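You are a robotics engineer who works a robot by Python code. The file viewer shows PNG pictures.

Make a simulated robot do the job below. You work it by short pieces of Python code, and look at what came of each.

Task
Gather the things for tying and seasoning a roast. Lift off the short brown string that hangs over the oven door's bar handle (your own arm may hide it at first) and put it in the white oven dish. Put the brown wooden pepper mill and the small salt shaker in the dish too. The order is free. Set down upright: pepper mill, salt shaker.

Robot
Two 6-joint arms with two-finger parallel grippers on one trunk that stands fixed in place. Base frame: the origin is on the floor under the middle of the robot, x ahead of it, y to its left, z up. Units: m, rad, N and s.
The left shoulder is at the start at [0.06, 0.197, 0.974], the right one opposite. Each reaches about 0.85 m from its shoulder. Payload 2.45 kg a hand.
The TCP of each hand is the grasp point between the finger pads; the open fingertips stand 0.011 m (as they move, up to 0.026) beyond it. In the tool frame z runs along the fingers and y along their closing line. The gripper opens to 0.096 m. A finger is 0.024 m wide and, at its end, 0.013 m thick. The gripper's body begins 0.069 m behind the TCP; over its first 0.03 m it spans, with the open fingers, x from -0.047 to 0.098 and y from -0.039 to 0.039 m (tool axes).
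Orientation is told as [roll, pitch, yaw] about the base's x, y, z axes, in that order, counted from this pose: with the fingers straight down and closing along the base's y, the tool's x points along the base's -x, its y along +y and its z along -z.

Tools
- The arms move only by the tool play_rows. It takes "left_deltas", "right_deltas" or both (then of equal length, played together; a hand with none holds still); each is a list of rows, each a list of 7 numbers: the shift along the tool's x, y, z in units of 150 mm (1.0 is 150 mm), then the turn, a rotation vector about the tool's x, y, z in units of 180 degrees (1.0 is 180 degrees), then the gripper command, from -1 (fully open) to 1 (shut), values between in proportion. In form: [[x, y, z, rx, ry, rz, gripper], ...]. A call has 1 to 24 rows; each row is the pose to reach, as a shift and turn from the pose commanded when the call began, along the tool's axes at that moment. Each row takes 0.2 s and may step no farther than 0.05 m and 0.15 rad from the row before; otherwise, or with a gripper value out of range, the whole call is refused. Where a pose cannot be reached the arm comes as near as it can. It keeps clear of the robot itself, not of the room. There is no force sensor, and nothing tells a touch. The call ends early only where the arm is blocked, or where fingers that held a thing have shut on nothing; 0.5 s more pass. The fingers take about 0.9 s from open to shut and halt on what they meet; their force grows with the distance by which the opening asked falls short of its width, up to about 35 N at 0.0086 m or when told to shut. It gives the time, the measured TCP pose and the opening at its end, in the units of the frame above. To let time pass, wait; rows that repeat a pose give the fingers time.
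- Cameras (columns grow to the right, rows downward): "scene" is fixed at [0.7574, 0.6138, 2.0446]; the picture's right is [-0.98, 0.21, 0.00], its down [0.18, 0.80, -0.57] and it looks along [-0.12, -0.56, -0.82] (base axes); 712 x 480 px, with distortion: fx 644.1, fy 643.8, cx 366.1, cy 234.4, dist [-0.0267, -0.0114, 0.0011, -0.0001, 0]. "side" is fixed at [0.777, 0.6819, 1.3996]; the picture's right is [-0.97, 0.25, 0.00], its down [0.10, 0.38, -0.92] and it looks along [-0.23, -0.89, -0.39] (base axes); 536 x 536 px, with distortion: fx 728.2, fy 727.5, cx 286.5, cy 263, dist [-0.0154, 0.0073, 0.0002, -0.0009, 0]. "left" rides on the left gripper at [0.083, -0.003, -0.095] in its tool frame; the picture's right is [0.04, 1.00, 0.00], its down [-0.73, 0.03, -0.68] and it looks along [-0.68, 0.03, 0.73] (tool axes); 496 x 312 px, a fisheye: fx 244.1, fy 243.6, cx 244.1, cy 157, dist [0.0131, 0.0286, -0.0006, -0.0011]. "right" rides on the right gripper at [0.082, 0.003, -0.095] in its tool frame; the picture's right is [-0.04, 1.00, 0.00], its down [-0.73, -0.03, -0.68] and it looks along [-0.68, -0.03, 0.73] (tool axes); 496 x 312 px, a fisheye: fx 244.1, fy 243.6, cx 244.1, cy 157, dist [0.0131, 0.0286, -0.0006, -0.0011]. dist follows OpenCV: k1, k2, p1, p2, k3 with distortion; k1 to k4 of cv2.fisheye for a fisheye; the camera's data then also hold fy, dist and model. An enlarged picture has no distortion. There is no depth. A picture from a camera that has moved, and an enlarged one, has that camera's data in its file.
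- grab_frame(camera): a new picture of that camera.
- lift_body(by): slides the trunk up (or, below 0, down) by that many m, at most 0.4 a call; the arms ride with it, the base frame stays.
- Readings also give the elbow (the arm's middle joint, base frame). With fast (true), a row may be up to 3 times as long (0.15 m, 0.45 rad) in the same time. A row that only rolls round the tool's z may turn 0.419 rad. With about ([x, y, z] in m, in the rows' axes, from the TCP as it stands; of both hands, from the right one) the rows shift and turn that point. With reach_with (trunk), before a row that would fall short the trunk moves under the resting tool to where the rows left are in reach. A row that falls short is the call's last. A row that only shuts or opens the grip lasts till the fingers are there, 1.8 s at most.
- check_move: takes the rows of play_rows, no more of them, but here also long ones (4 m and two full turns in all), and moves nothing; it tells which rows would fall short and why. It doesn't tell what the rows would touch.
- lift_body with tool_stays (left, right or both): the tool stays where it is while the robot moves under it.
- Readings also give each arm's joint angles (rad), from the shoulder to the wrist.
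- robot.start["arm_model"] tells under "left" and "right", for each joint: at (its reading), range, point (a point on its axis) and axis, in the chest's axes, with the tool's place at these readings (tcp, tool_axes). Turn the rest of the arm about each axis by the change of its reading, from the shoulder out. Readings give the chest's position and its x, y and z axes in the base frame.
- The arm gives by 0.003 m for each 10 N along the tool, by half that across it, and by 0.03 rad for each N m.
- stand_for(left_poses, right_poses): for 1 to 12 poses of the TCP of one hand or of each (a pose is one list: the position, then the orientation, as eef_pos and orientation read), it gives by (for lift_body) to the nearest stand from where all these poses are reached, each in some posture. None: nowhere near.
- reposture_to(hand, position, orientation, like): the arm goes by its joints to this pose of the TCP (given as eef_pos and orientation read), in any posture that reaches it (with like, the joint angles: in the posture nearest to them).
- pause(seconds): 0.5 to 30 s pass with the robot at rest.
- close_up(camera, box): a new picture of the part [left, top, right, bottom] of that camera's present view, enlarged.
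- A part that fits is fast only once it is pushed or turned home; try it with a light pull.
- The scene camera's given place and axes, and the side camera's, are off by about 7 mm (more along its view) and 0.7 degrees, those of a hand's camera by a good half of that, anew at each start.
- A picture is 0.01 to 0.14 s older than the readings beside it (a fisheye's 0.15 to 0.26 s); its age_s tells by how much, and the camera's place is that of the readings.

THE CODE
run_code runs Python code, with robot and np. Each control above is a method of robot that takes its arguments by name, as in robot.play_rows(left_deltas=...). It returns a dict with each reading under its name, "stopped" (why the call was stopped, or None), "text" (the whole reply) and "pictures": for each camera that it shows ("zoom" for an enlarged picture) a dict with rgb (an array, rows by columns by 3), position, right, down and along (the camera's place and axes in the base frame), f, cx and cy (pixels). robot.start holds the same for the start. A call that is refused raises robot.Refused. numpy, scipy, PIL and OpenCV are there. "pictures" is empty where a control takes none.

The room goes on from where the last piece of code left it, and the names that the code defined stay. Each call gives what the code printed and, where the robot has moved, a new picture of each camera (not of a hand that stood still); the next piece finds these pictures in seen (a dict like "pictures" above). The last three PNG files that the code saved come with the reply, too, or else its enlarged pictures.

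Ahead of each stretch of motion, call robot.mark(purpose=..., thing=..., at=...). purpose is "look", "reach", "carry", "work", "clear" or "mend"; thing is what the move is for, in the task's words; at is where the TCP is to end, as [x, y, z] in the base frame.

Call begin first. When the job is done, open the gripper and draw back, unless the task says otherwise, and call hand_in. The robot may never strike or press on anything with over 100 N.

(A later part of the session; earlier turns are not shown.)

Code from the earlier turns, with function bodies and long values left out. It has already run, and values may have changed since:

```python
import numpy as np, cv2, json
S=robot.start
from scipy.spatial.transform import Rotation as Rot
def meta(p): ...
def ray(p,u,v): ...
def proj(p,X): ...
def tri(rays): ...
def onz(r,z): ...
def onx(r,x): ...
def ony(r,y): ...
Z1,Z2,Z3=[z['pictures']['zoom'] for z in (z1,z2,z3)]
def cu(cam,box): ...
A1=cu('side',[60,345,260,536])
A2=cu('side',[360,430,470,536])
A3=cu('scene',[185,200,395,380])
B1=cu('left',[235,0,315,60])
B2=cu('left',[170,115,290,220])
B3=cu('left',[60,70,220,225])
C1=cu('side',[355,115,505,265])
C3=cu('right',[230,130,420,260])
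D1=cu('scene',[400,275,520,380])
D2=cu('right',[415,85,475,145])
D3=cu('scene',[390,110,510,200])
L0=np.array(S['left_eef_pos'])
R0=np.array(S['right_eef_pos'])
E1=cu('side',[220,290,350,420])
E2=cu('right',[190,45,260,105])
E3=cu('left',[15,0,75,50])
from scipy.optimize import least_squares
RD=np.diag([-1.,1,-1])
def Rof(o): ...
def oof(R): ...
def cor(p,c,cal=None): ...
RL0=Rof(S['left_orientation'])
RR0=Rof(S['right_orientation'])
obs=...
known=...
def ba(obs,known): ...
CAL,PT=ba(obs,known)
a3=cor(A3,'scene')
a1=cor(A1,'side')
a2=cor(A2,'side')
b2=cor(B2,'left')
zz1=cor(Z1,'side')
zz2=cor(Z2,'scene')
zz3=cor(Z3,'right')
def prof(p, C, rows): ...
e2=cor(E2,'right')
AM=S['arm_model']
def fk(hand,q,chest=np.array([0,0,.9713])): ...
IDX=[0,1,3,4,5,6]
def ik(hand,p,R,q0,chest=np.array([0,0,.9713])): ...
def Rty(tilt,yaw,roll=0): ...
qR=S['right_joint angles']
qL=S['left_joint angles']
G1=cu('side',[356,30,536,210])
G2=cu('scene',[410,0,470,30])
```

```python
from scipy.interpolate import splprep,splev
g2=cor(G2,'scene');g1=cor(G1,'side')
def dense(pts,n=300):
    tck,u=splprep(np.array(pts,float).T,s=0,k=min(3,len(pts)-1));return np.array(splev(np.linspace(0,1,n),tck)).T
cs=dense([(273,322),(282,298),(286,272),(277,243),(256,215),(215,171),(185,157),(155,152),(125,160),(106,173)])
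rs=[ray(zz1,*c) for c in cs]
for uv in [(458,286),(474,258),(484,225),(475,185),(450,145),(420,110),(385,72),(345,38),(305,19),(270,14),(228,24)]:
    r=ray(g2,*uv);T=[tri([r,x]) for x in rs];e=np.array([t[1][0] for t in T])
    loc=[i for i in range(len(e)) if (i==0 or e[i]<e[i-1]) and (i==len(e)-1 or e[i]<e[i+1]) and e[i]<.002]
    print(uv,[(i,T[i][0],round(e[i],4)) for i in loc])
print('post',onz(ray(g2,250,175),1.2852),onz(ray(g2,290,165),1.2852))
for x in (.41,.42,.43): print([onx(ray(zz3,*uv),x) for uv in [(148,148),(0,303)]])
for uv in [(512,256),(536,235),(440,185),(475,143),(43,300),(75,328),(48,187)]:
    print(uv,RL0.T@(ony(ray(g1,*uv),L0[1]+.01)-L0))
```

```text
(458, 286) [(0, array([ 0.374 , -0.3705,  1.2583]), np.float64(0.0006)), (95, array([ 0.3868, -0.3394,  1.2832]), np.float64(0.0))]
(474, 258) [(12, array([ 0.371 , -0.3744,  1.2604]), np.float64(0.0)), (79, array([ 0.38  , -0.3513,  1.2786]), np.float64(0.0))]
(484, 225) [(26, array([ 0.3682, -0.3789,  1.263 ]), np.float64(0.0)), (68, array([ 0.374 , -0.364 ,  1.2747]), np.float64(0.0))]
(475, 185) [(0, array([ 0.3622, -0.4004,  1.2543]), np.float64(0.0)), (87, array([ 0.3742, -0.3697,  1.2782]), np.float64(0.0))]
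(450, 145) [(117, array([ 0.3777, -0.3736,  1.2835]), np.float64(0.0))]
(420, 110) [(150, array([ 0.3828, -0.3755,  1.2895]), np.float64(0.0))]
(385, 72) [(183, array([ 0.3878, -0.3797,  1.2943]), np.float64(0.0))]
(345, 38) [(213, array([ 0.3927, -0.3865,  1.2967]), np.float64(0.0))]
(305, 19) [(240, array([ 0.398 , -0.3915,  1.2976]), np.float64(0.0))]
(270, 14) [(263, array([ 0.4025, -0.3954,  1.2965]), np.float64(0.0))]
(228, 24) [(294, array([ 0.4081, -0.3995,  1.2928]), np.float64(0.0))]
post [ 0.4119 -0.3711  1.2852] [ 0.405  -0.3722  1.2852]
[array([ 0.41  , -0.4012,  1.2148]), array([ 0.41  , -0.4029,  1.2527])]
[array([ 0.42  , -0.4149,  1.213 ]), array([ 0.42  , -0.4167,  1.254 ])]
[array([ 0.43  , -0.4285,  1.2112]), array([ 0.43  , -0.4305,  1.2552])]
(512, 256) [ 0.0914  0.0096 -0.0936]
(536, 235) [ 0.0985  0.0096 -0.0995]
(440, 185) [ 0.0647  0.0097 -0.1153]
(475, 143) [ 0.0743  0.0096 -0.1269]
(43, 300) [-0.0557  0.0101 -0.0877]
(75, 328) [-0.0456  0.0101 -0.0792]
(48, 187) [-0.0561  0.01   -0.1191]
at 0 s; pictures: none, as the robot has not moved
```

```python
from scipy.interpolate import CubicSpline,PchipInterpolator
from scipy.spatial.transform import RotationSpline
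ST=dict(S)
CMD={h:[np.array(S[h+'_eef_pos']),Rof(S[h+'_orientation']),-1.0] for h in('left','right')}
def g_of(gap): return float(np.clip(1-gap/.048,-1,1))
def plan(hand,wps,grip=None,v=.038,w=.11,n=None,gspan=(0,.8)):
    p0,R0_,g0=CMD[hand];g1_=g0 if grip is None else grip
    Ps=np.array([p0]+[np.array(x[0],float) for x in wps]);Rs=[R0_]+[x[1] for x in wps]
    rv=np.array([Rot.from_matrix(R0_.T@R).as_rotvec() for R in Rs])
    seg=np.maximum(np.linalg.norm(np.diff(Ps,axis=0),axis=1)/v,np.linalg.norm(np.diff(rv,axis=0),axis=1)/w)+1e-6
    t=np.r_[0,np.cumsum(seg)]
    f=PchipInterpolator(t,np.c_[Ps,rv]);tt=np.linspace(0,t[-1],600);Y=f(tt)
    c=np.r_[0,np.cumsum(np.maximum(np.linalg.norm(np.diff(Y[:,:3],axis=0),axis=1)/v,np.linalg.norm(np.diff(Y[:,3:],axis=0),axis=1)/w)+1e-9)]
    n=n or int(np.clip(np.ceil(c[-1]+2.5),3,24))
    x=np.linspace(0,n,1000);ra=min(2.5,n/2)
    sm=lambda a:(lambda b:b*b*(3-2*b))(np.clip(a,0,1))
    vel=sm(x/ra)*sm((n-x)/ra);s=np.cumsum(vel);s/=s[-1]
    si=np.interp(np.arange(1,n+1),x,s);Yi=f(np.interp(si*c[-1],c,tt))
    out=[]
    for i,y in enumerate(Yi):
        a=np.clip(((i+1)/n-gspan[0])/(gspan[1]-gspan[0]),0,1)
        out.append((y[:3],R0_@Rot.from_rotvec(y[3:]).as_matrix(),g0+(g1_-g0)*a))
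    return out
def rows_of(hand,path):
    p0,R0_,_=CMD[hand]
    return [[float(a) for a in np.r_[R0_.T@(p-p0)/.15,Rot.from_matrix(R0_.T@R).as_rotvec()/np.pi,g]] for p,R,g in path]
def chk(hand,path,step=2):
    q=ST[hand+'_joint angles'];ch=np.array(ST['chest position'])
    for i,(p,R,g) in enumerate(path):
        q,e=ik(hand,p,R,q,ch);pts=fk(hand,q,ch)[2]
        if i%step==0 or i==len(path)-1: print(i,p.round(3),'q',q[IDX].round(2),'e',round(e,4),'elb',pts[3].round(2),'wr',pts[5].round(3))
    print(robot.check_move(**{hand+'_deltas':rows_of(hand,path)})['text'])
def go(hand,path,**kw):
    r=robot.play_rows(**{hand+'_deltas':rows_of(hand,path)},**kw);ST.update(r)
    if r['stopped']:
        print('STOPPED',r['text']);CMD[hand]=[np.array(r[hand+'_eef_pos']),Rof(r[hand+'_orientation']),path[-1][2]]
    else: CMD[hand]=list(path[-1])
    print('t',r['time'],hand,r[hand+'_eef_pos'],'cmd',CMD[hand][0],'rot err',Rot.from_matrix(Rof(r[hand+'_orientation'])@CMD[hand][1].T).as_rotvec(),'gap',r[hand+'_finger_gap'],'q',r[hand+'_joint angles'],'chest',r['chest position'])
    return r
pa=plan('right',[([.31,-.275,1.22],Rty(24,0)),([.305,-.35,1.28],Rty(42,0)),([.325,-.371,1.288],Rty(45,0))],grip=g_of(.05))
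chk('right',pa,1)
```

```text
0 [ 0.368 -0.234  1.147] q [-0.32  0.01  1.51 -0.34  1.71  0.28] e 0.0 elb [ 0.1  -0.3   1.29] wr [ 0.364 -0.234  1.369]
1 [ 0.353 -0.237  1.16 ] q [-0.36 -0.07  1.56 -0.36  1.69  0.3 ] e 0.0 elb [ 0.07 -0.31  1.29] wr [ 0.334 -0.237  1.38 ]
2 [ 0.333 -0.246  1.179] q [-0.41 -0.18  1.6  -0.4   1.67  0.32] e 0.0 elb [ 0.04 -0.32  1.28] wr [ 0.29  -0.246  1.396]
3 [ 0.318 -0.259  1.199] q [-0.45 -0.27  1.61 -0.44  1.65  0.32] e 0.0 elb [ 0.01 -0.33  1.28] wr [ 0.252 -0.259  1.41 ]
4 [ 0.31  -0.274  1.219] q [-0.47 -0.34  1.6  -0.48  1.63  0.3 ] e 0.0 elb [-0.01 -0.34  1.27] wr [ 0.221 -0.274  1.422]
5 [ 0.308 -0.294  1.24 ] q [-0.45 -0.4   1.58 -0.51  1.59  0.25] e 0.0 elb [-0.03 -0.35  1.26] wr [ 0.197 -0.294  1.432]
6 [ 0.306 -0.32   1.262] q [-0.37 -0.45  1.53 -0.49  1.52  0.14] e 0.0 elb [-0.05 -0.34  1.26] wr [ 0.175 -0.32   1.44 ]
7 [ 0.305 -0.352  1.281] q [-0.17 -0.48  1.49 -0.38  1.42 -0.05] e 0.0 elb [-0.06 -0.32  1.26] wr [ 0.156 -0.352  1.445]
8 [ 0.321 -0.368  1.287] q [-0.01 -0.45  1.45 -0.26  1.35 -0.18] e 0.0 elb [-0.05 -0.31  1.27] wr [ 0.166 -0.368  1.445]
9 [ 0.325 -0.371  1.288] q [ 0.01 -0.44  1.44 -0.24  1.33 -0.2 ] e 0.0 elb [-0.05 -0.31  1.27] wr [ 0.168 -0.371  1.445]
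every row is in reach
at 0 s; pictures: scene, side
```

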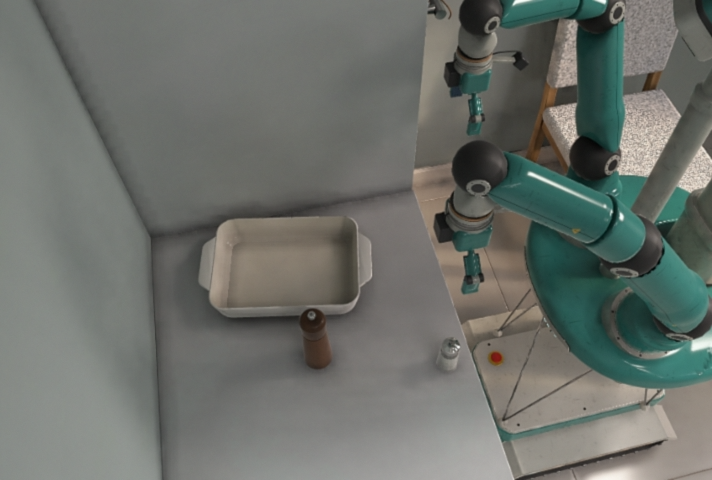

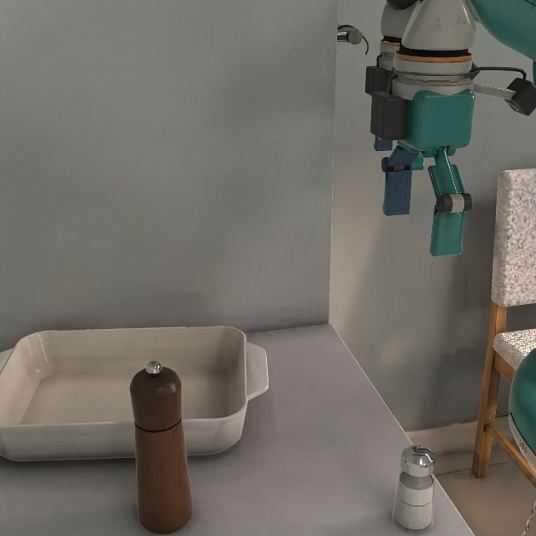

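```python
robot.mark(purpose='reach',thing='short brown string',at=[.3655,-.371,1.2745])
r=go('right',pa)
H1=cu('side',[325,0,435,90]);H2=cu('right',[150,110,340,270])
```

```text
t 3.1 right [0.3236, -0.3714, 1.2905] cmd [ 0.325 -0.371  1.288] rot err [-0.0021  0.0004 -0.0021] gap 0.0504 q [0.0, -0.442, 0.0, 1.422, -0.253, 1.349, -0.197] chest [0.0002, -0.0003, 0.9713]
at 3 s; pictures: scene, right, side, 028_zoom.png, 029_zoom.png
```

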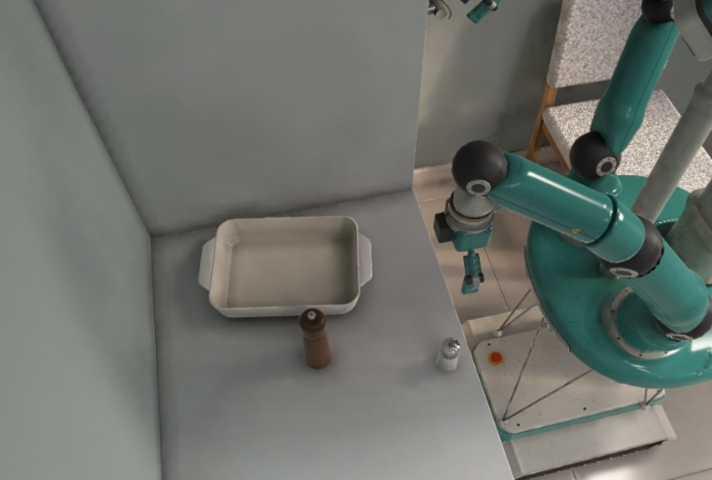

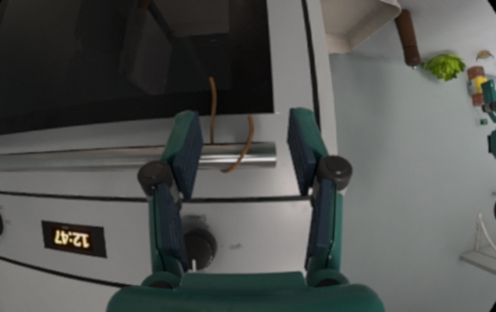

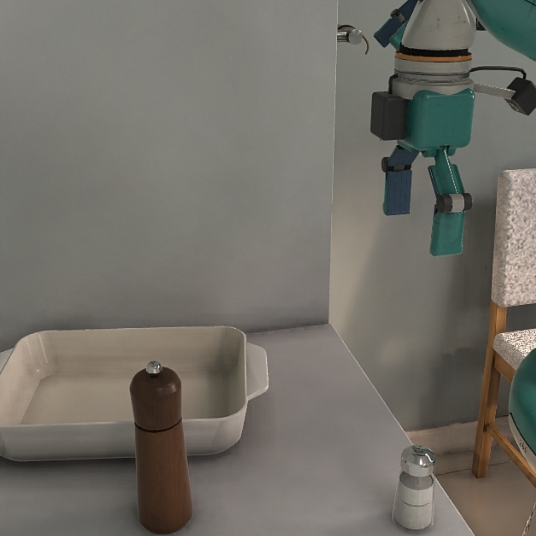

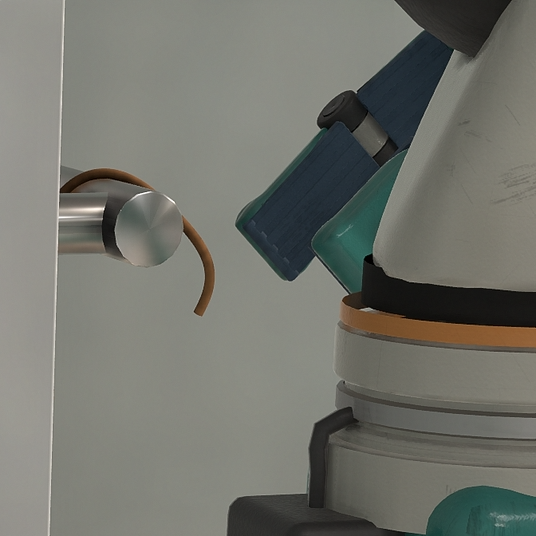

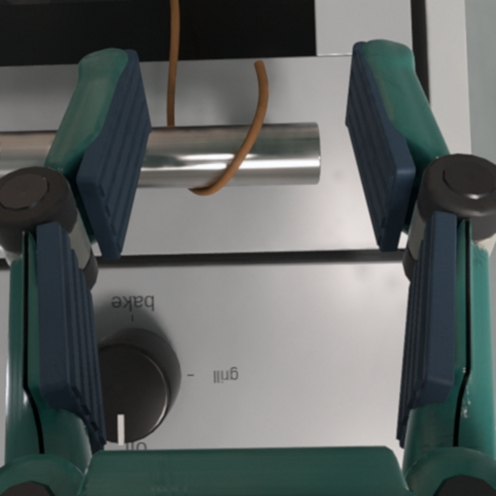

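```python
h1=cor(H1,'side');h2=cor(H2,'right')
print('end',tri([ray(h1,199,314),ray(h2,259,62)]))
print('bar end',tri([ray(h1,149,230),ray(h2,319,153)]))
print('mid',tri([ray(h1,209,275),ray(h2,263,97)]))
pR=np.array(ST['right_eef_pos']);RR=Rof(ST['right_orientation'])
for uv in [(241,226),(290,281)]: print(RR.T@(ony(ray(h1,*uv),pR[1]-.025)-pR))
rp=cor(seen['right'],'right')
print('far end',tri([ray(rp,211,78),ray(zz3,148,148)]))
print('glass corner',tri([ray(h2,316,56),ray(zz3,294,246)]))
print('knob',[onx(ray(h2,120,392),x) for x in (.41,.42)],onx(ray(h2,132,375),.445))
```

```text
end (array([ 0.3741, -0.3693,  1.2586]), [0.0006038057187506727, 0.000603805718750502])
bar end (array([ 0.3985, -0.3493,  1.286 ]), [0.0008351371040937267, 0.0008351371040934257])
mid (array([ 0.3717, -0.3685,  1.27  ]), [0.0004785110073107944, 0.00047851100731031754])
[-0.0125 -0.0249  0.0266]
[ 0.0118 -0.0249  0.0263]
far end (array([ 0.4117, -0.4038,  1.2141]), [0.00042581018978093564, 0.00042581018978150376])
glass corner (array([ 0.4455, -0.3444,  1.2424]), [0.00011993603535730817, 0.00011993603535723931])
knob [array([ 0.41  , -0.4242,  1.3723]), array([ 0.42  , -0.4268,  1.3759])] [ 0.445  -0.428   1.3779]
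at 3 s; pictures: none, as the robot has not moved
```

```python
pa=plan('right',[([.3665,-.3695,1.2735],Rty(45,0))],grip=g_of(.03),v=.02)
pa.append((pa[-1][0],pa[-1][1],1.0))
r=go('right',pa)
H1=cu('side',[325,0,435,90]);H2=cu('right',[170,60,320,200])
```

```text
t 5.3 right [0.3659, -0.3709, 1.2762] cmd [ 0.3665 -0.3695  1.2735] rot err [0.     0.0024 0.    ] gap 0.0002 q [0.028, -0.361, 0.0, 1.44, -0.239, 1.251, -0.195] chest [0.0002, -0.0003, 0.9713]
at 7 s; pictures: scene, right, side, 032_zoom.png, 033_zoom.png
```

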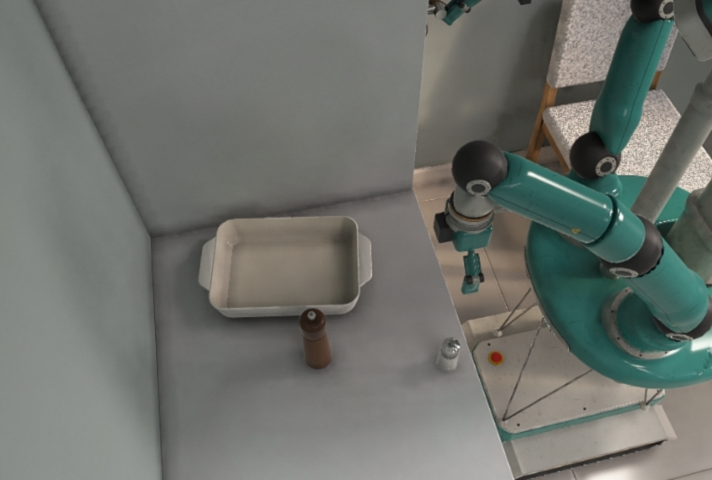

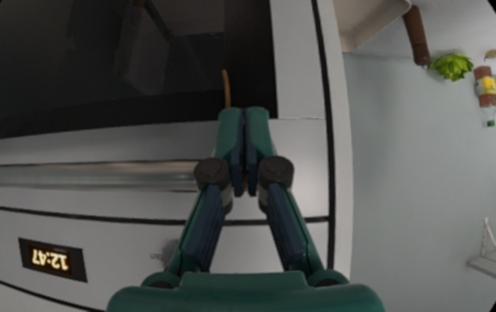

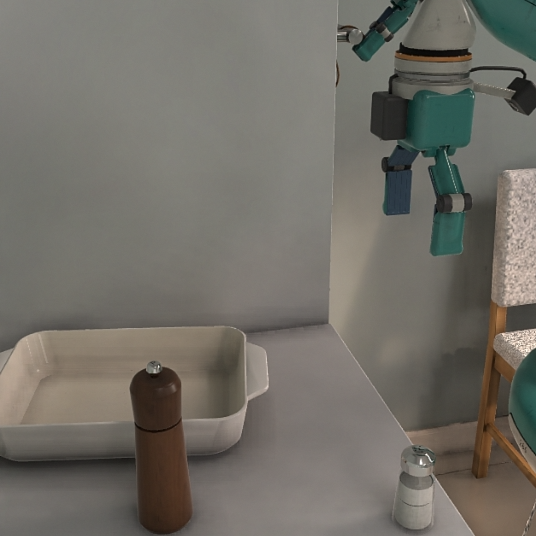

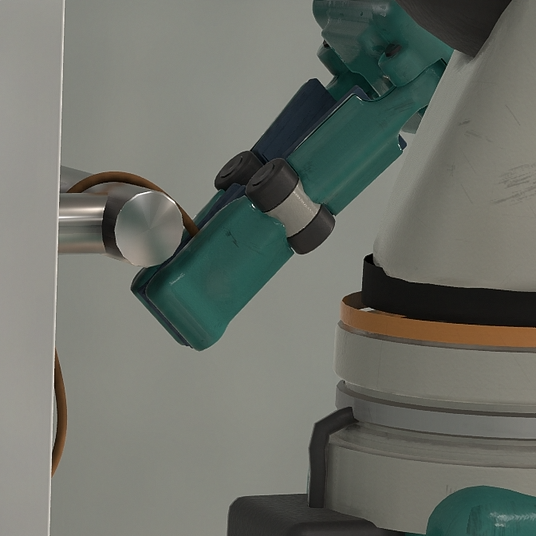

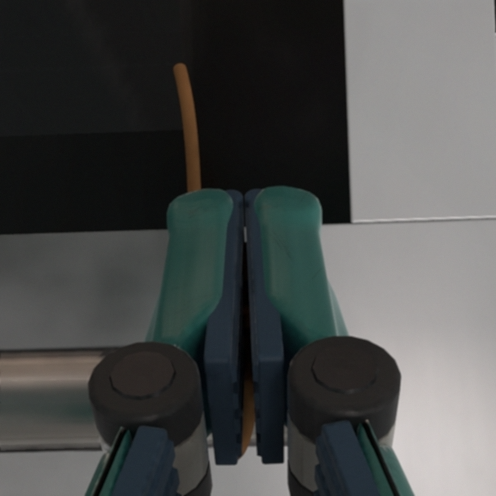

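```python
robot.mark(purpose='carry',thing='short brown string',at=[.70,-.14,.915])
pa=plan('right',[([.348,-.370,1.294],Rty(46,0)),([.342,-.372,1.35],Rty(52,0)),([.325,-.368,1.395],Rty(57,0))],v=.022,w=.08)
chk('right',pa,3)
r=go('right',pa)
H1=cu('side',[325,0,435,90]);H2=cu('right',[150,20,340,270])
```

```text
0 [ 0.364 -0.37   1.275] q [ 0.03 -0.37  1.45 -0.24  1.24 -0.2 ] e 0.0 elb [-0.03 -0.31  1.28] wr [ 0.208 -0.37   1.432]
3 [ 0.345 -0.371  1.322] q [-0.06 -0.37  1.3  -0.28  1.35 -0.17] e 0.0 elb [-0.03 -0.31  1.28] wr [ 0.178 -0.371  1.468]
6 [ 0.332 -0.37   1.381] q [-0.23 -0.33  1.09 -0.39  1.44 -0.11] e 0.0 elb [-0.01 -0.33  1.27] wr [ 0.149 -0.37   1.507]
8 [ 0.325 -0.368  1.395] q [-0.31 -0.33  1.03 -0.45  1.48 -0.07] e 0.0 elb [-0.01 -0.33  1.27] wr [ 0.139 -0.368  1.516]
every row is in reach
t 8.8 right [0.3264, -0.3686, 1.3967] cmd [ 0.325 -0.368  1.395] rot err [-0.0022  0.0048 -0.0043] gap 0.0002 q [-0.34, -0.319, 0.0, 1.016, -0.48, 1.501, -0.061] chest [0.0002, -0.0003, 0.9713]
at 10 s; pictures: scene, right, side, 037_zoom.png, 038_zoom.png
```

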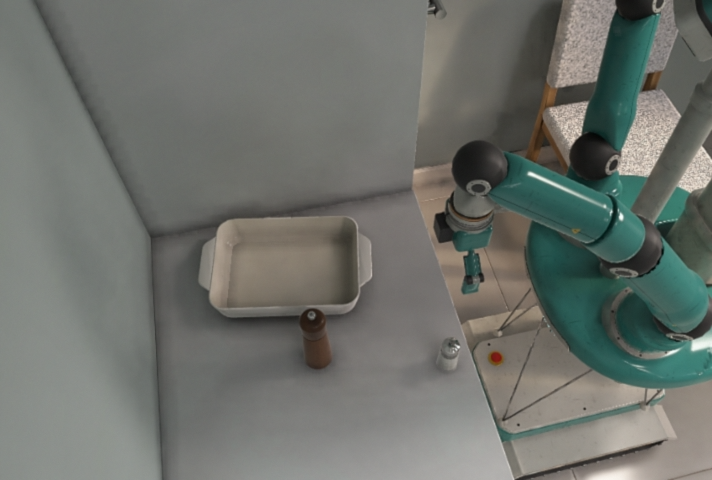

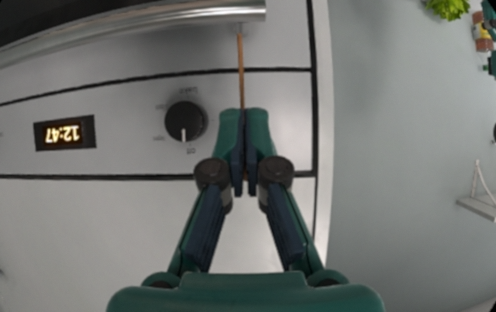

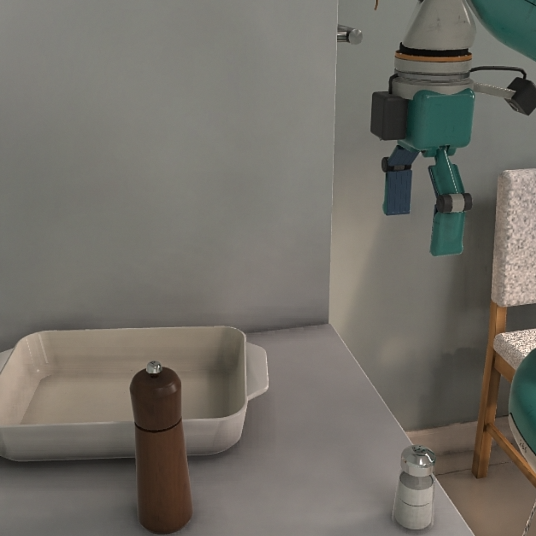

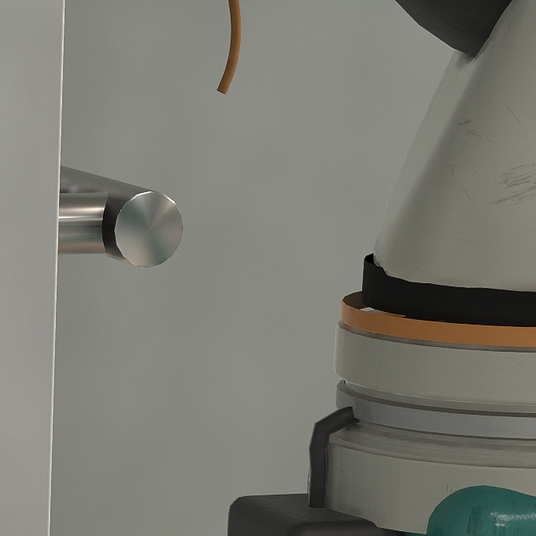

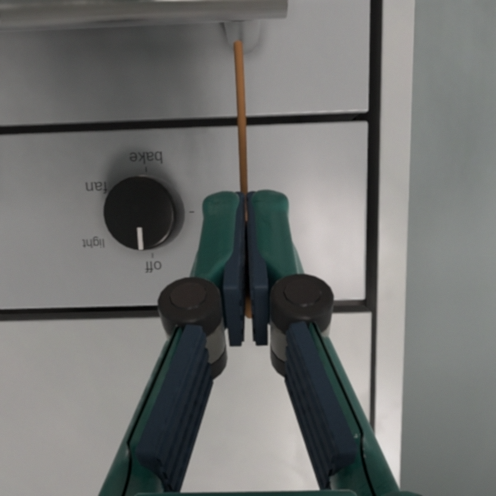

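```python
print(tri([ray(cor(H1,'side'),223,91),ray(cor(H2,'right'),238,43)]))
DC=np.array([.767,-.11]);DU=np.array([.982,-.19]);DV=np.array([.19,.982])
def dish(u,v,z): return np.r_[DC+u*DU+v*DV,z]
pa=plan('right',[([.34,-.26,1.365],Rty(55,0)),([.44,-.165,1.25],Rty(48,0)),([.64,-.143,1.09],Rty(42,0)),(dish(-.015,-.04,1.0),Rty(38,0))],v=.038)
chk('right',pa,2)
```

```text
(array([ 0.3678, -0.3706,  1.3194]), [0.0031880126406667085, 0.003188012640666346])
0 [ 0.325 -0.363  1.394] q [-0.36 -0.33  1.05 -0.49  1.49 -0.04] e 0.0 elb [-0.01 -0.34  1.27] wr [ 0.139 -0.363  1.515]
2 [ 0.33  -0.304  1.382] q [-0.76 -0.34  1.22 -0.79  1.54  0.29] e 0.0 elb [ 0.   -0.36  1.26] wr [ 0.146 -0.304  1.506]
4 [ 0.349 -0.239  1.351] q [-0.89 -0.29  1.4  -0.86  1.5   0.52] e 0.0 elb [ 0.02 -0.36  1.27] wr [ 0.17  -0.239  1.481]
6 [ 0.387 -0.194  1.305] q [-0.82 -0.22  1.54 -0.82  1.36  0.63] e 0.0 elb [ 0.03 -0.34  1.28] wr [ 0.215 -0.194  1.444]
8 [ 0.435 -0.166  1.255] q [-0.7  -0.13  1.63 -0.78  1.18  0.67] e 0.0 elb [ 0.05 -0.32  1.29] wr [ 0.27  -0.166  1.402]
10 [ 0.49  -0.155  1.206] q [-0.57 -0.    1.65 -0.76  1.01  0.67] e 0.0 elb [ 0.09 -0.3   1.29] wr [ 0.331 -0.155  1.359]
12 [ 0.55  -0.148  1.16 ] q [-0.46  0.15  1.61 -0.76  0.88  0.66] e 0.0 elb [ 0.14 -0.27  1.29] wr [ 0.394 -0.148  1.318]
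14 [ 0.609 -0.144  1.115] q [-0.37  0.33  1.49 -0.74  0.79  0.62] e 0.0 elb [ 0.19 -0.25  1.28] wr [ 0.458 -0.144  1.277]
16 [ 0.667 -0.143  1.067] q [-0.3   0.53  1.32 -0.69  0.76  0.55] e 0.0 elb [ 0.25 -0.24  1.25] wr [ 0.522 -0.143  1.234]
18 [ 0.723 -0.145  1.019] q [-0.23  0.75  1.07 -0.61  0.78  0.43] e 0.0 elb [ 0.31 -0.22  1.2 ] wr [ 0.584 -0.145  1.191]
20 [ 0.745 -0.146  1.   ] q [-0.21  0.85  0.93 -0.57  0.82  0.37] e 0.0 elb [ 0.33 -0.21  1.18] wr [ 0.608 -0.146  1.175]
every row is in reach
at 11 s; pictures: scene, side
```

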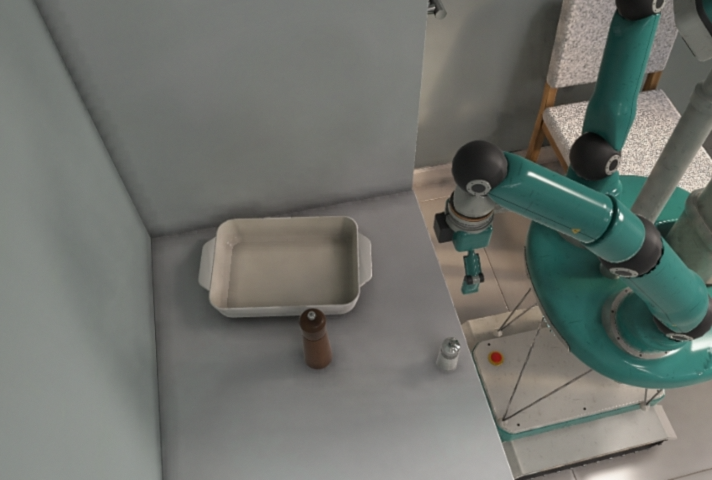

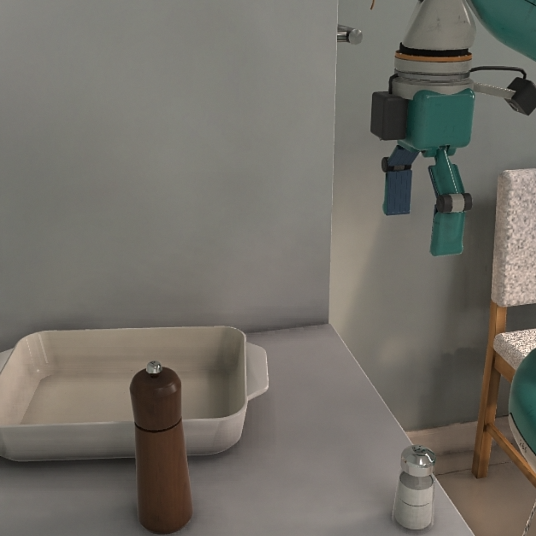

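```python
r=go('right',pa)
H1=cu('side',[20,220,260,460]);H2=cu('scene',[185,170,395,330])
```

```text
t 15.5 right [0.7431, -0.146, 1.0005] cmd [ 0.7447 -0.1464  1.    ] rot err [0.0039 0.0012 0.0021] gap 0.0002 q [-0.209, 0.838, 0.0, 0.939, -0.564, 0.815, 0.365] chest [0.0005, -0.0002, 0.9713]
at 16 s; pictures: scene, right, side, 043_zoom.png, 044_zoom.png
```

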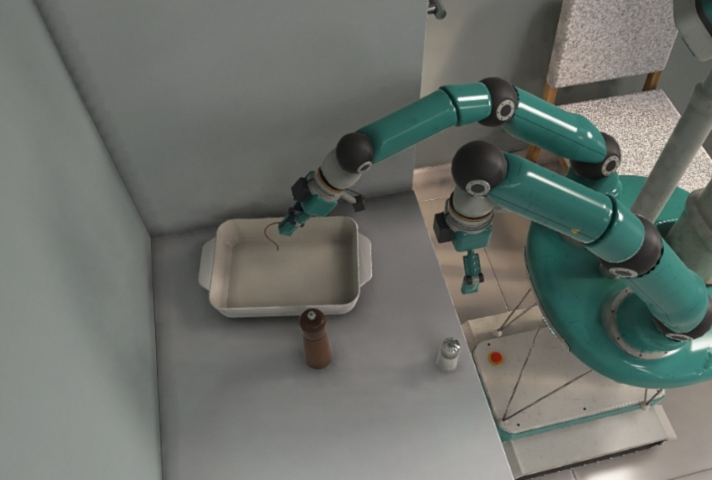

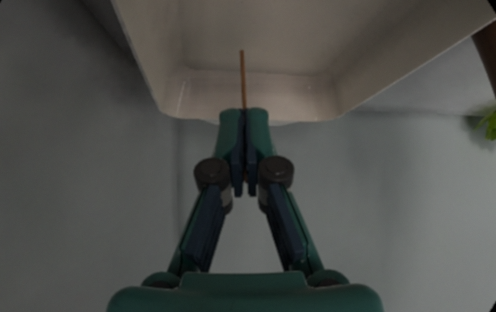

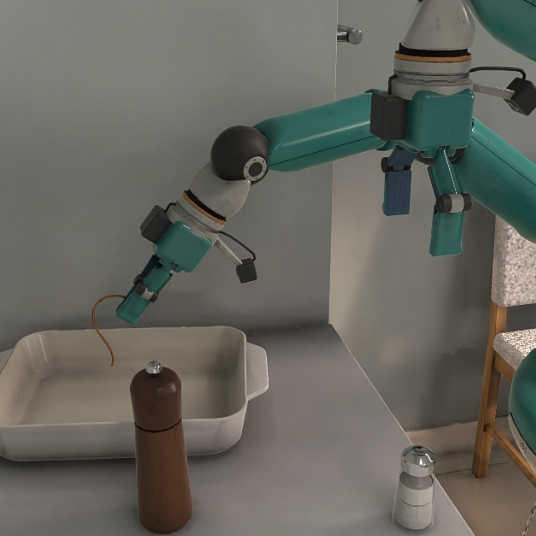

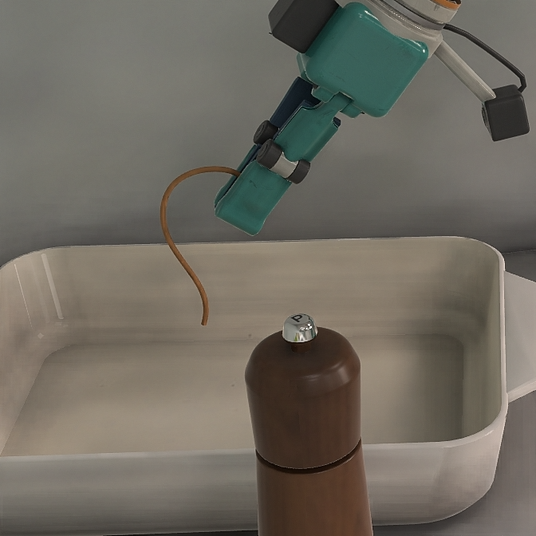

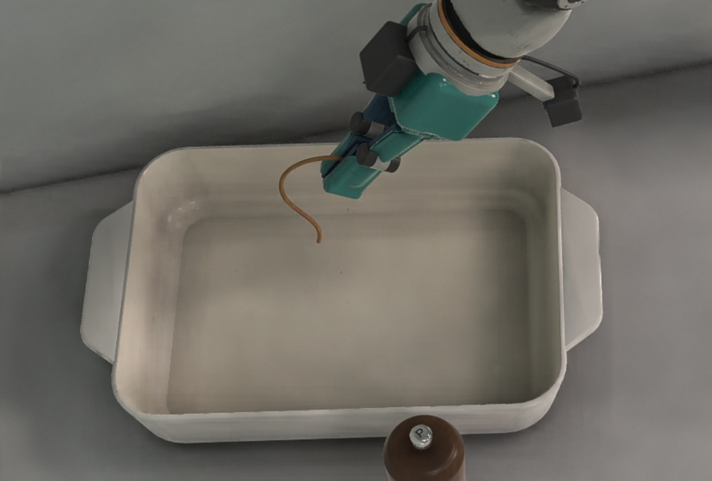

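```python
h1=cor(H1,'side');h2=cor(H2,'scene')
print('end',tri([ray(h1,204,324),ray(h2,319,242)]))
print('speck',tri([ray(h1,233,385),ray(h2,341,272)]))
pa=plan('right',[(dish(-.018,-.04,.95),Rty(34,0)),(dish(-.055,-.042,.909),Rty(29,0))],v=.02)
r=go('right',pa)
H1=cu('side',[40,260,300,460]);H2=cu('scene',[185,170,395,330])
```

```text
end (array([ 0.7805, -0.1466,  0.9134]), [0.0008244733332265125, 0.0008244733332266247])
speck (array([ 0.7687, -0.1465,  0.8705]), [0.00010882611763498444, 0.00010882611763494966])
t 17.8 right [0.7049, -0.1399, 0.9096] cmd [ 0.705  -0.1408  0.909 ] rot err [-0.      0.0001  0.001 ] gap 0.0002 q [-0.182, 0.841, 0.0, 1.183, -0.606, 0.738, 0.468] chest [0.0005, -0.0004, 0.9713]
at 18 s; pictures: scene, right, side, 047_zoom.png, 048_zoom.png
```

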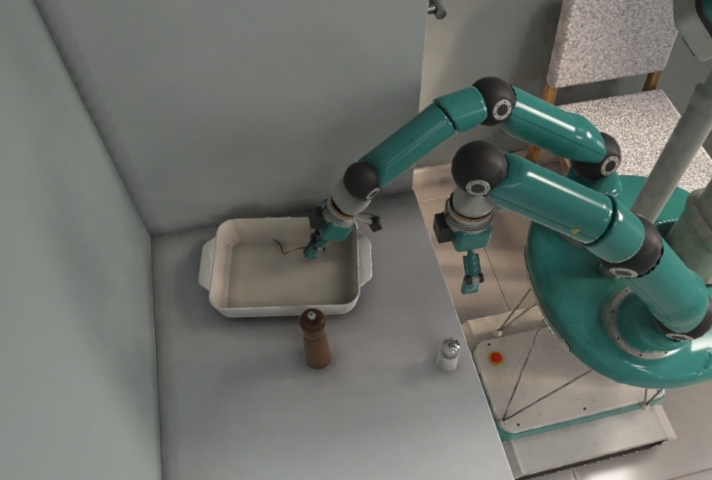

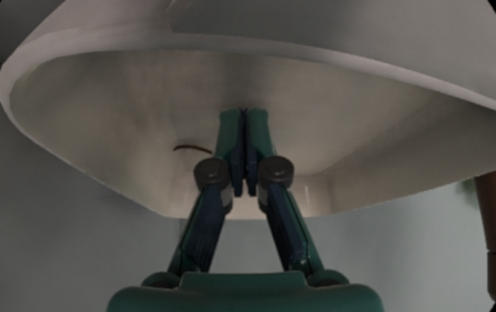

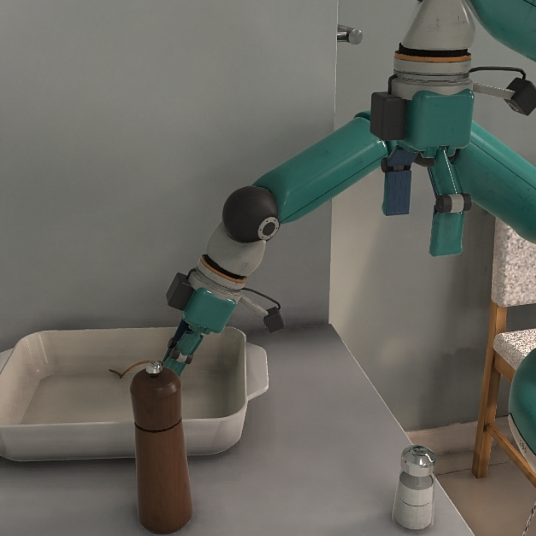

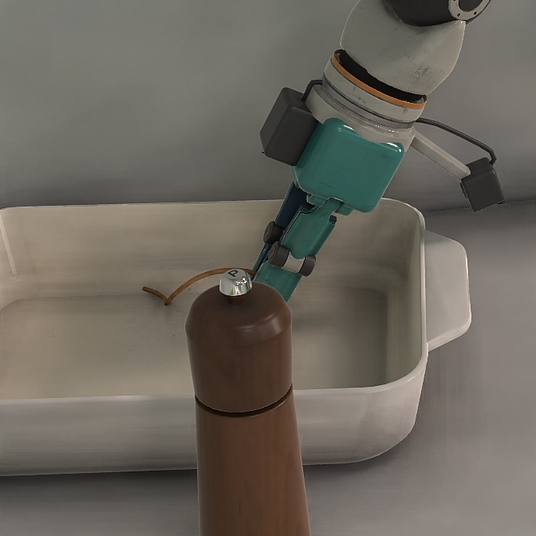

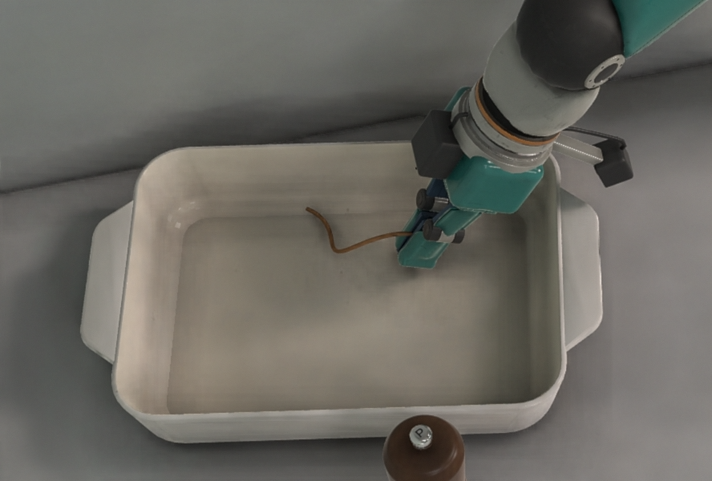

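```python
robot.mark(purpose='clear',thing='short brown string',at=[.38,-.20,1.12])
p,R,g=CMD['right']
r=go('right',[(p,R,g_of(.04))])
H2=cu('scene',[185,170,395,330])
```

```text
t 19.0 right [0.7048, -0.1403, 0.9093] cmd [ 0.705  -0.1408  0.909 ] rot err [-0.      0.0011  0.003 ] gap 0.0402 q [-0.18, 0.843, 0.0, 1.178, -0.602, 0.742, 0.461] chest [0.0006, -0.0003, 0.9713]
at 19 s; pictures: scene, right, side, 051_zoom.png
```

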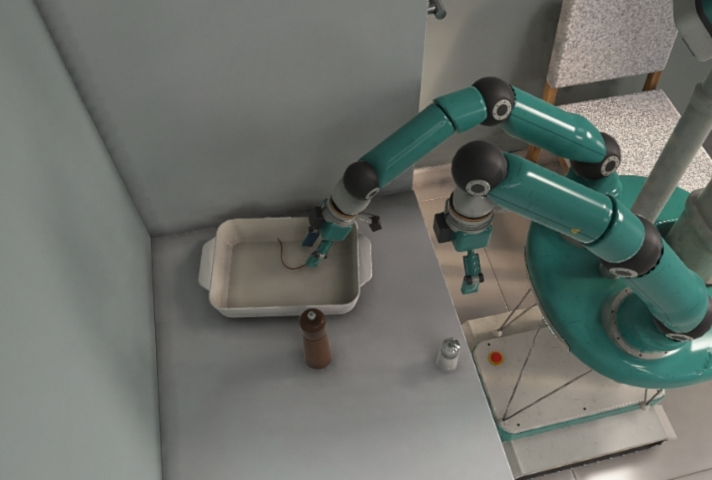

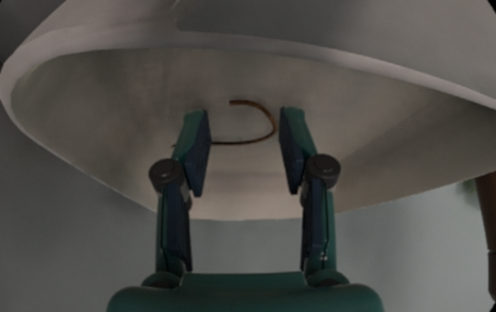

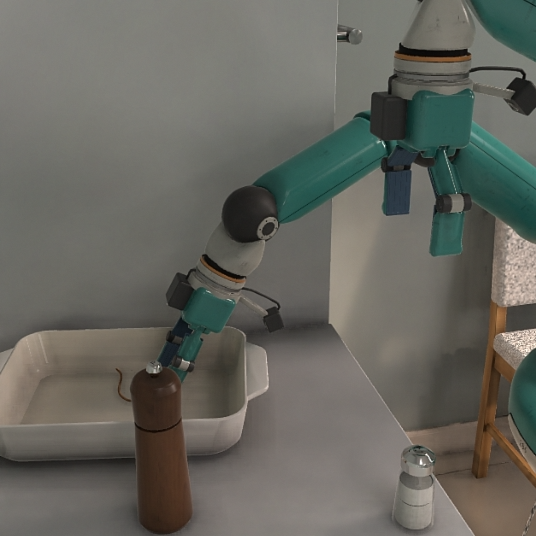

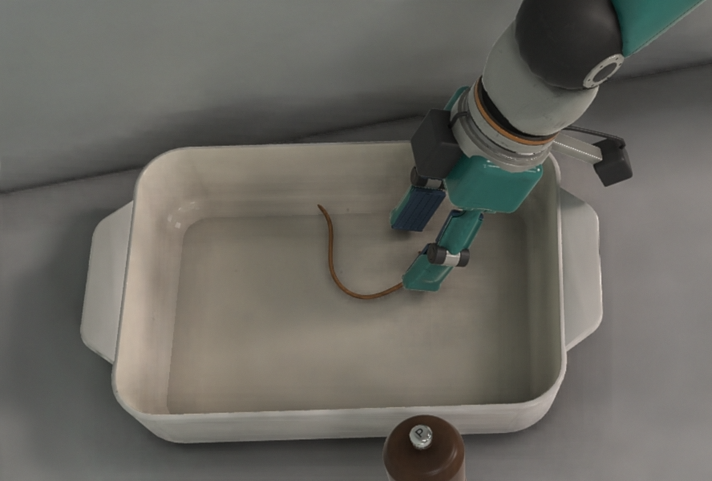

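```python
pa=plan('right',[([.68,-.14,.99],Rty(29,0)),([.55,-.15,1.07],Rty(22,0)),([.38,-.20,1.12],Rty(10,0))],v=.044,grip=-1,gspan=(.3,.9))
chk('right',pa,3)
r=go('right',pa)
H2=cu('scene',[185,190,395,335])
```

```text
0 [ 0.704 -0.141  0.914] q [-0.18  0.84  1.17 -0.6   0.75  0.46] e 0.0 elb [ 0.33 -0.22  1.18] wr [ 0.597 -0.141  1.108]
3 [ 0.663 -0.141  1.01 ] q [-0.26  0.65  1.21 -0.55  0.92  0.43] e 0.0 elb [ 0.28 -0.23  1.22] wr [ 0.557 -0.14   1.205]
6 [ 0.557 -0.149  1.067] q [-0.34  0.37  1.45 -0.5   1.1   0.46] e 0.0 elb [ 0.2  -0.25  1.27] wr [ 0.472 -0.149  1.272]
9 [ 0.445 -0.176  1.107] q [-0.4   0.1   1.63 -0.43  1.32  0.45] e 0.0 elb [ 0.12 -0.28  1.29] wr [ 0.388 -0.176  1.321]
12 [ 0.38 -0.2   1.12] q [-0.41 -0.05  1.71 -0.39  1.46  0.42] e 0.0 elb [ 0.08 -0.31  1.29] wr [ 0.342 -0.2    1.338]
every row is in reach
t 22.1 right [0.3797, -0.1995, 1.1226] cmd [ 0.38 -0.2   1.12] rot err [ 0.002  -0.0035  0.0044] gap 0.0959 q [-0.415, -0.049, 0.0, 1.71, -0.391, 1.461, 0.421] chest [0.0003, -0.0003, 0.9713]
at 22 s; pictures: scene, right, side, 055_zoom.png
```

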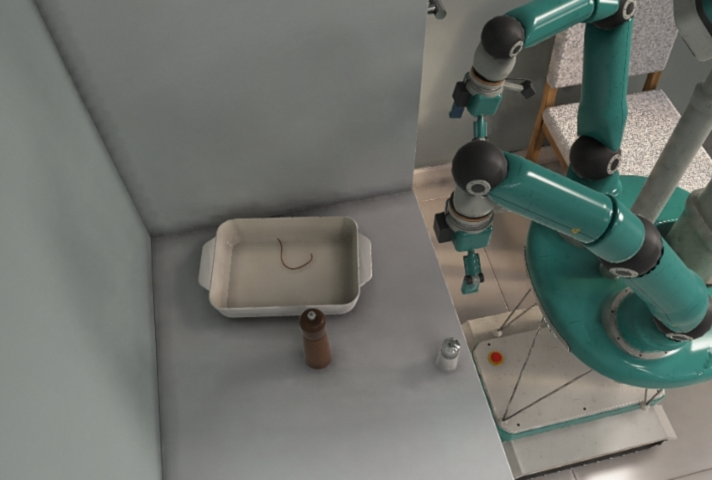

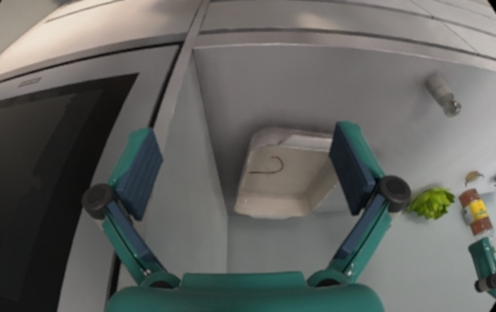

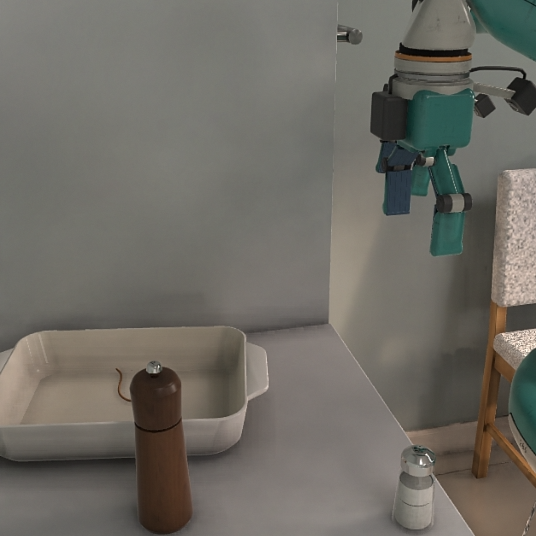

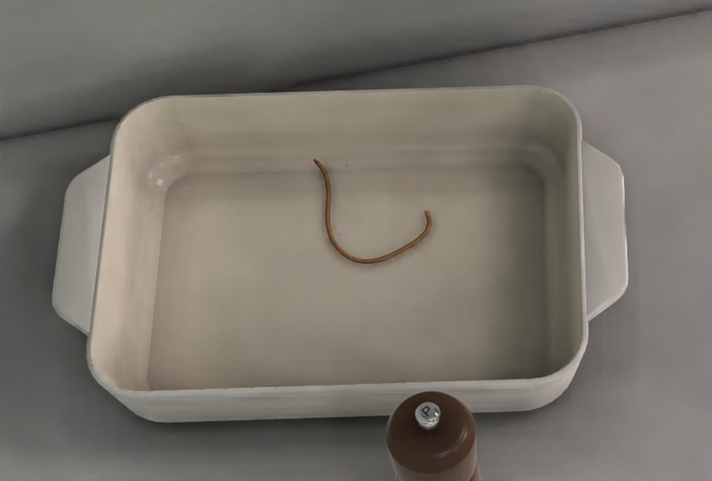

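```python
h2=cor(H2,'scene')
def uv_of(X): return np.array([(X[:2]-DC)@DU,(X[:2]-DC)@DV,X[2]])
for uv in [(316,160),(328,220),(345,255),(368,262),(400,251),(428,228),(427,212)]: print('string',uv_of(onz(ray(h2,*uv),.872)))
for uv in [(190,174),(520,165),(545,200),(547,370),(149,385),(163,205)]: print('floor',uv_of(onz(ray(h2,*uv),.870)))
for uv in [(190,97),(520,87),(581,150),(586,320),(520,380),(150,392),(90,330),(110,160)]: print('rim',uv_of(onz(ray(h2,*uv),.926)))
J1=cu('side',[95,350,195,420]);J2=cu('right',[240,140,300,190]);J3=cu('scene',[260,225,340,285])
```

```text
string [ 0.0264 -0.093   0.872 ]
string [ 0.0164 -0.0454  0.872 ]
string [ 0.0043 -0.0182  0.872 ]
string [-0.0107 -0.0124  0.872 ]
string [-0.031  -0.0201  0.872 ]
string [-0.0488 -0.037   0.872 ]
string [-0.0479 -0.0494  0.872 ]
floor [ 0.1097 -0.0859  0.87  ]
floor [-0.1089 -0.0858  0.87  ]
floor [-0.1251 -0.0575  0.87  ]
floor [-0.1245  0.0689  0.87  ]
floor [0.1225 0.0713 0.87  ]
floor [ 0.1254 -0.062   0.87  ]
rim [ 0.1022 -0.1081  0.926 ]
rim [-0.1112 -0.1089  0.926 ]
rim [-0.1495 -0.0581  0.926 ]
rim [-0.1495  0.0662  0.926 ]
rim [-0.1095  0.1057  0.926 ]
rim [0.1086 0.1065 0.926 ]
rim [0.1485 0.0632 0.926 ]
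rim [ 0.149  -0.0604  0.926 ]
at 22 s; pictures: 057_zoom.png, 058_zoom.png, 059_zoom.png
```

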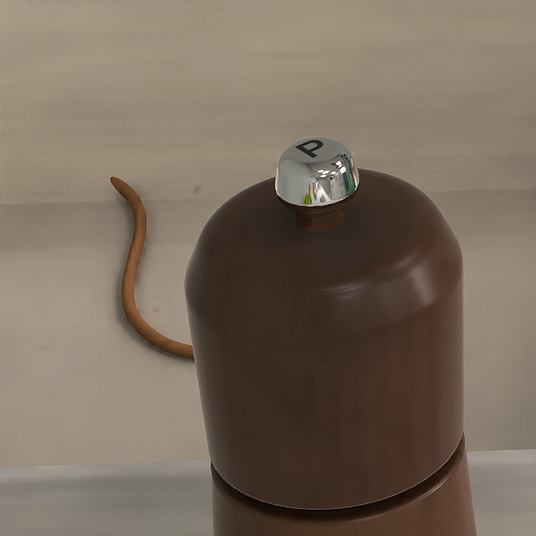

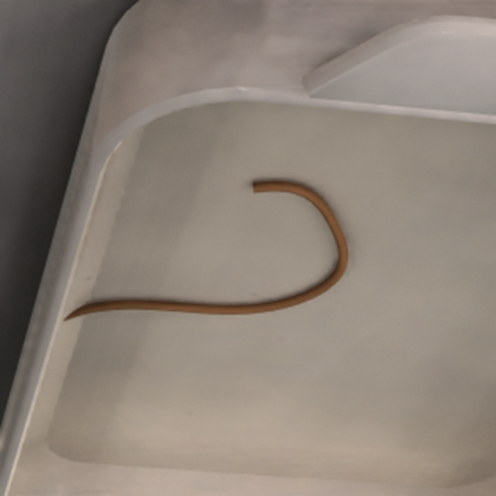

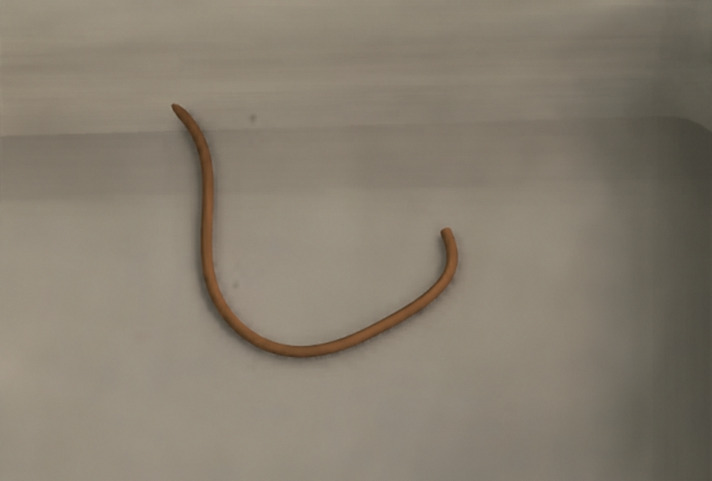

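```python
MILL=PT['mill'].copy();print(MILL)
mg=np.r_[MILL[:2],.963]
for t in (54,57,60):
  for yaw in (-25,-18,-10,0):
    R=Rty(t,yaw);q=qL;out=[]
    for p,R_ in [(mg-.08*R[:,2],R),(mg,R),(mg+[0,0,.085],R),(dish(0,.07,1.048),Rty(t,-20)),(dish(0,.035,1.03),Rty(t,-21)),(dish(0,.035,.97),Rty(t,-21))]:
        q,e=ik('left',p,R_,q);out.append((q[3:].round(2).tolist(),round(float(e),3)))
    print(t,yaw,out)
```

```text
[0.7391 0.0865 1.0467]
54 -25 [([1.58, 0.08, 0.19, -0.53], 0.0), ([1.33, 0.07, 0.2, -0.52], 0.0), ([1.16, -0.06, 0.43, -0.35], 0.0), ([0.57, -0.4, 0.68, 0.1], 0.0), ([0.58, -0.45, 0.65, 0.16], 0.0), ([0.8, -0.58, 0.45, 0.31], 0.0)]
54 -18 [([1.63, -0.8, 0.17, 0.46], 0.0), ([1.37, -0.68, 0.17, 0.32], 0.0), ([1.21, -0.39, 0.4, 0.05], 0.0), ([0.57, -0.4, 0.68, 0.1], 0.0), ([0.58, -0.45, 0.65, 0.16], 0.0), ([0.8, -0.58, 0.45, 0.31], 0.0)]
54 -10 [([1.65, -1.36, 0.29, 1.14], 0.0), ([1.39, -1.27, 0.26, 1.01], 0.0), ([1.22, -0.76, 0.43, 0.51], 0.0), ([0.57, -0.4, 0.68, 0.1], 0.0), ([0.58, -0.45, 0.65, 0.16], 0.0), ([0.8, -0.58, 0.45, 0.31], 0.0)]
54 0 [([1.62, -1.49, 0.49, 1.42], 0.0), ([1.37, -1.45, 0.44, 1.33], 0.0), ([1.2, -1.05, 0.56, 0.9], 0.0), ([0.57, -0.4, 0.68, 0.1], 0.0), ([0.58, -0.45, 0.65, 0.16], 0.0), ([0.8, -0.58, 0.45, 0.31], 0.0)]
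57 -25 [([1.64, 0.48, 0.11, -0.93], 0.0), ([1.38, 0.37, 0.12, -0.82], 0.0), ([1.23, 0.0, 0.34, -0.42], 0.0), ([0.71, -0.46, 0.55, 0.17], 0.0), ([0.72, -0.52, 0.52, 0.25], 0.0), ([0.89, -0.71, 0.35, 0.44], 0.0)]
57 -18 [([1.69, -1.41, 0.09, 1.06], 0.0), ([1.42, -1.1, 0.09, 0.74], 0.0), ([1.27, -0.44, 0.3, 0.1], 0.0), ([0.71, -0.46, 0.55, 0.17], 0.0), ([0.72, -0.52, 0.52, 0.25], 0.0), ([0.89, -0.71, 0.35, 0.44], 0.0)]
57 -10 [([1.71, -1.74, 0.27, 1.51], 0.0), ([1.43, -1.63, 0.23, 1.38], 0.0), ([1.29, -0.91, 0.35, 0.66], 0.0), ([0.71, -0.46, 0.55, 0.17], 0.0), ([0.72, -0.52, 0.52, 0.25], 0.0), ([0.89, -0.71, 0.35, 0.44], 0.0)]
57 0 [([1.68, -1.71, 0.49, 1.64], 0.0), ([1.42, -1.67, 0.43, 1.55], 0.0), ([1.27, -1.2, 0.5, 1.05], 0.0), ([0.71, -0.46, 0.55, 0.17], 0.0), ([0.72, -0.52, 0.52, 0.25], 0.0), ([0.89, -0.71, 0.35, 0.44], 0.0)]
60 -25 [([1.7, 1.56, 0.09, -2.03], 0.0), ([1.43, 1.21, 0.08, -1.66], 0.0), ([1.29, 0.12, 0.25, -0.54], 0.0), ([0.82, -0.54, 0.43, 0.25], 0.0), ([0.83, -0.63, 0.41, 0.36], 0.0), ([0.96, -0.92, 0.26, 0.65], 0.0)]
60 -18 [([1.74, 0.65, -0.11, -1.0], 0.0), ([1.46, 0.87, -0.07, -1.24], 0.0), ([1.33, 2.61, -0.21, -2.96], 0.0), ([0.82, 2.6, -0.43, -2.89], 0.0), ([0.82, 2.51, -0.41, -2.79], 0.0), ([0.96, 2.22, -0.26, -2.49], 0.0)]
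60 -10 [([1.77, -2.12, 0.29, 1.88], 0.0), ([1.48, -2.03, 0.24, 1.77], 0.0), ([1.34, -1.14, 0.29, 0.88], 0.0), ([0.82, -0.54, 0.43, 0.25], 0.0), ([0.83, -0.63, 0.41, 0.36], 0.0), ([0.96, -0.92, 0.26, 0.65], 0.0)]
60 0 [([1.74, -1.92, 0.51, 1.84], 0.0), ([1.46, -1.89, 0.44, 1.76], 0.0), ([1.32, -1.39, 0.47, 1.23], 0.0), ([0.82, -0.54, 0.43, 0.25], 0.0), ([0.83, -0.63, 0.41, 0.36], 0.0), ([0.96, -0.92, 0.26, 0.65], 0.0)]
at 22 s; pictures: none, as the robot has not moved
```

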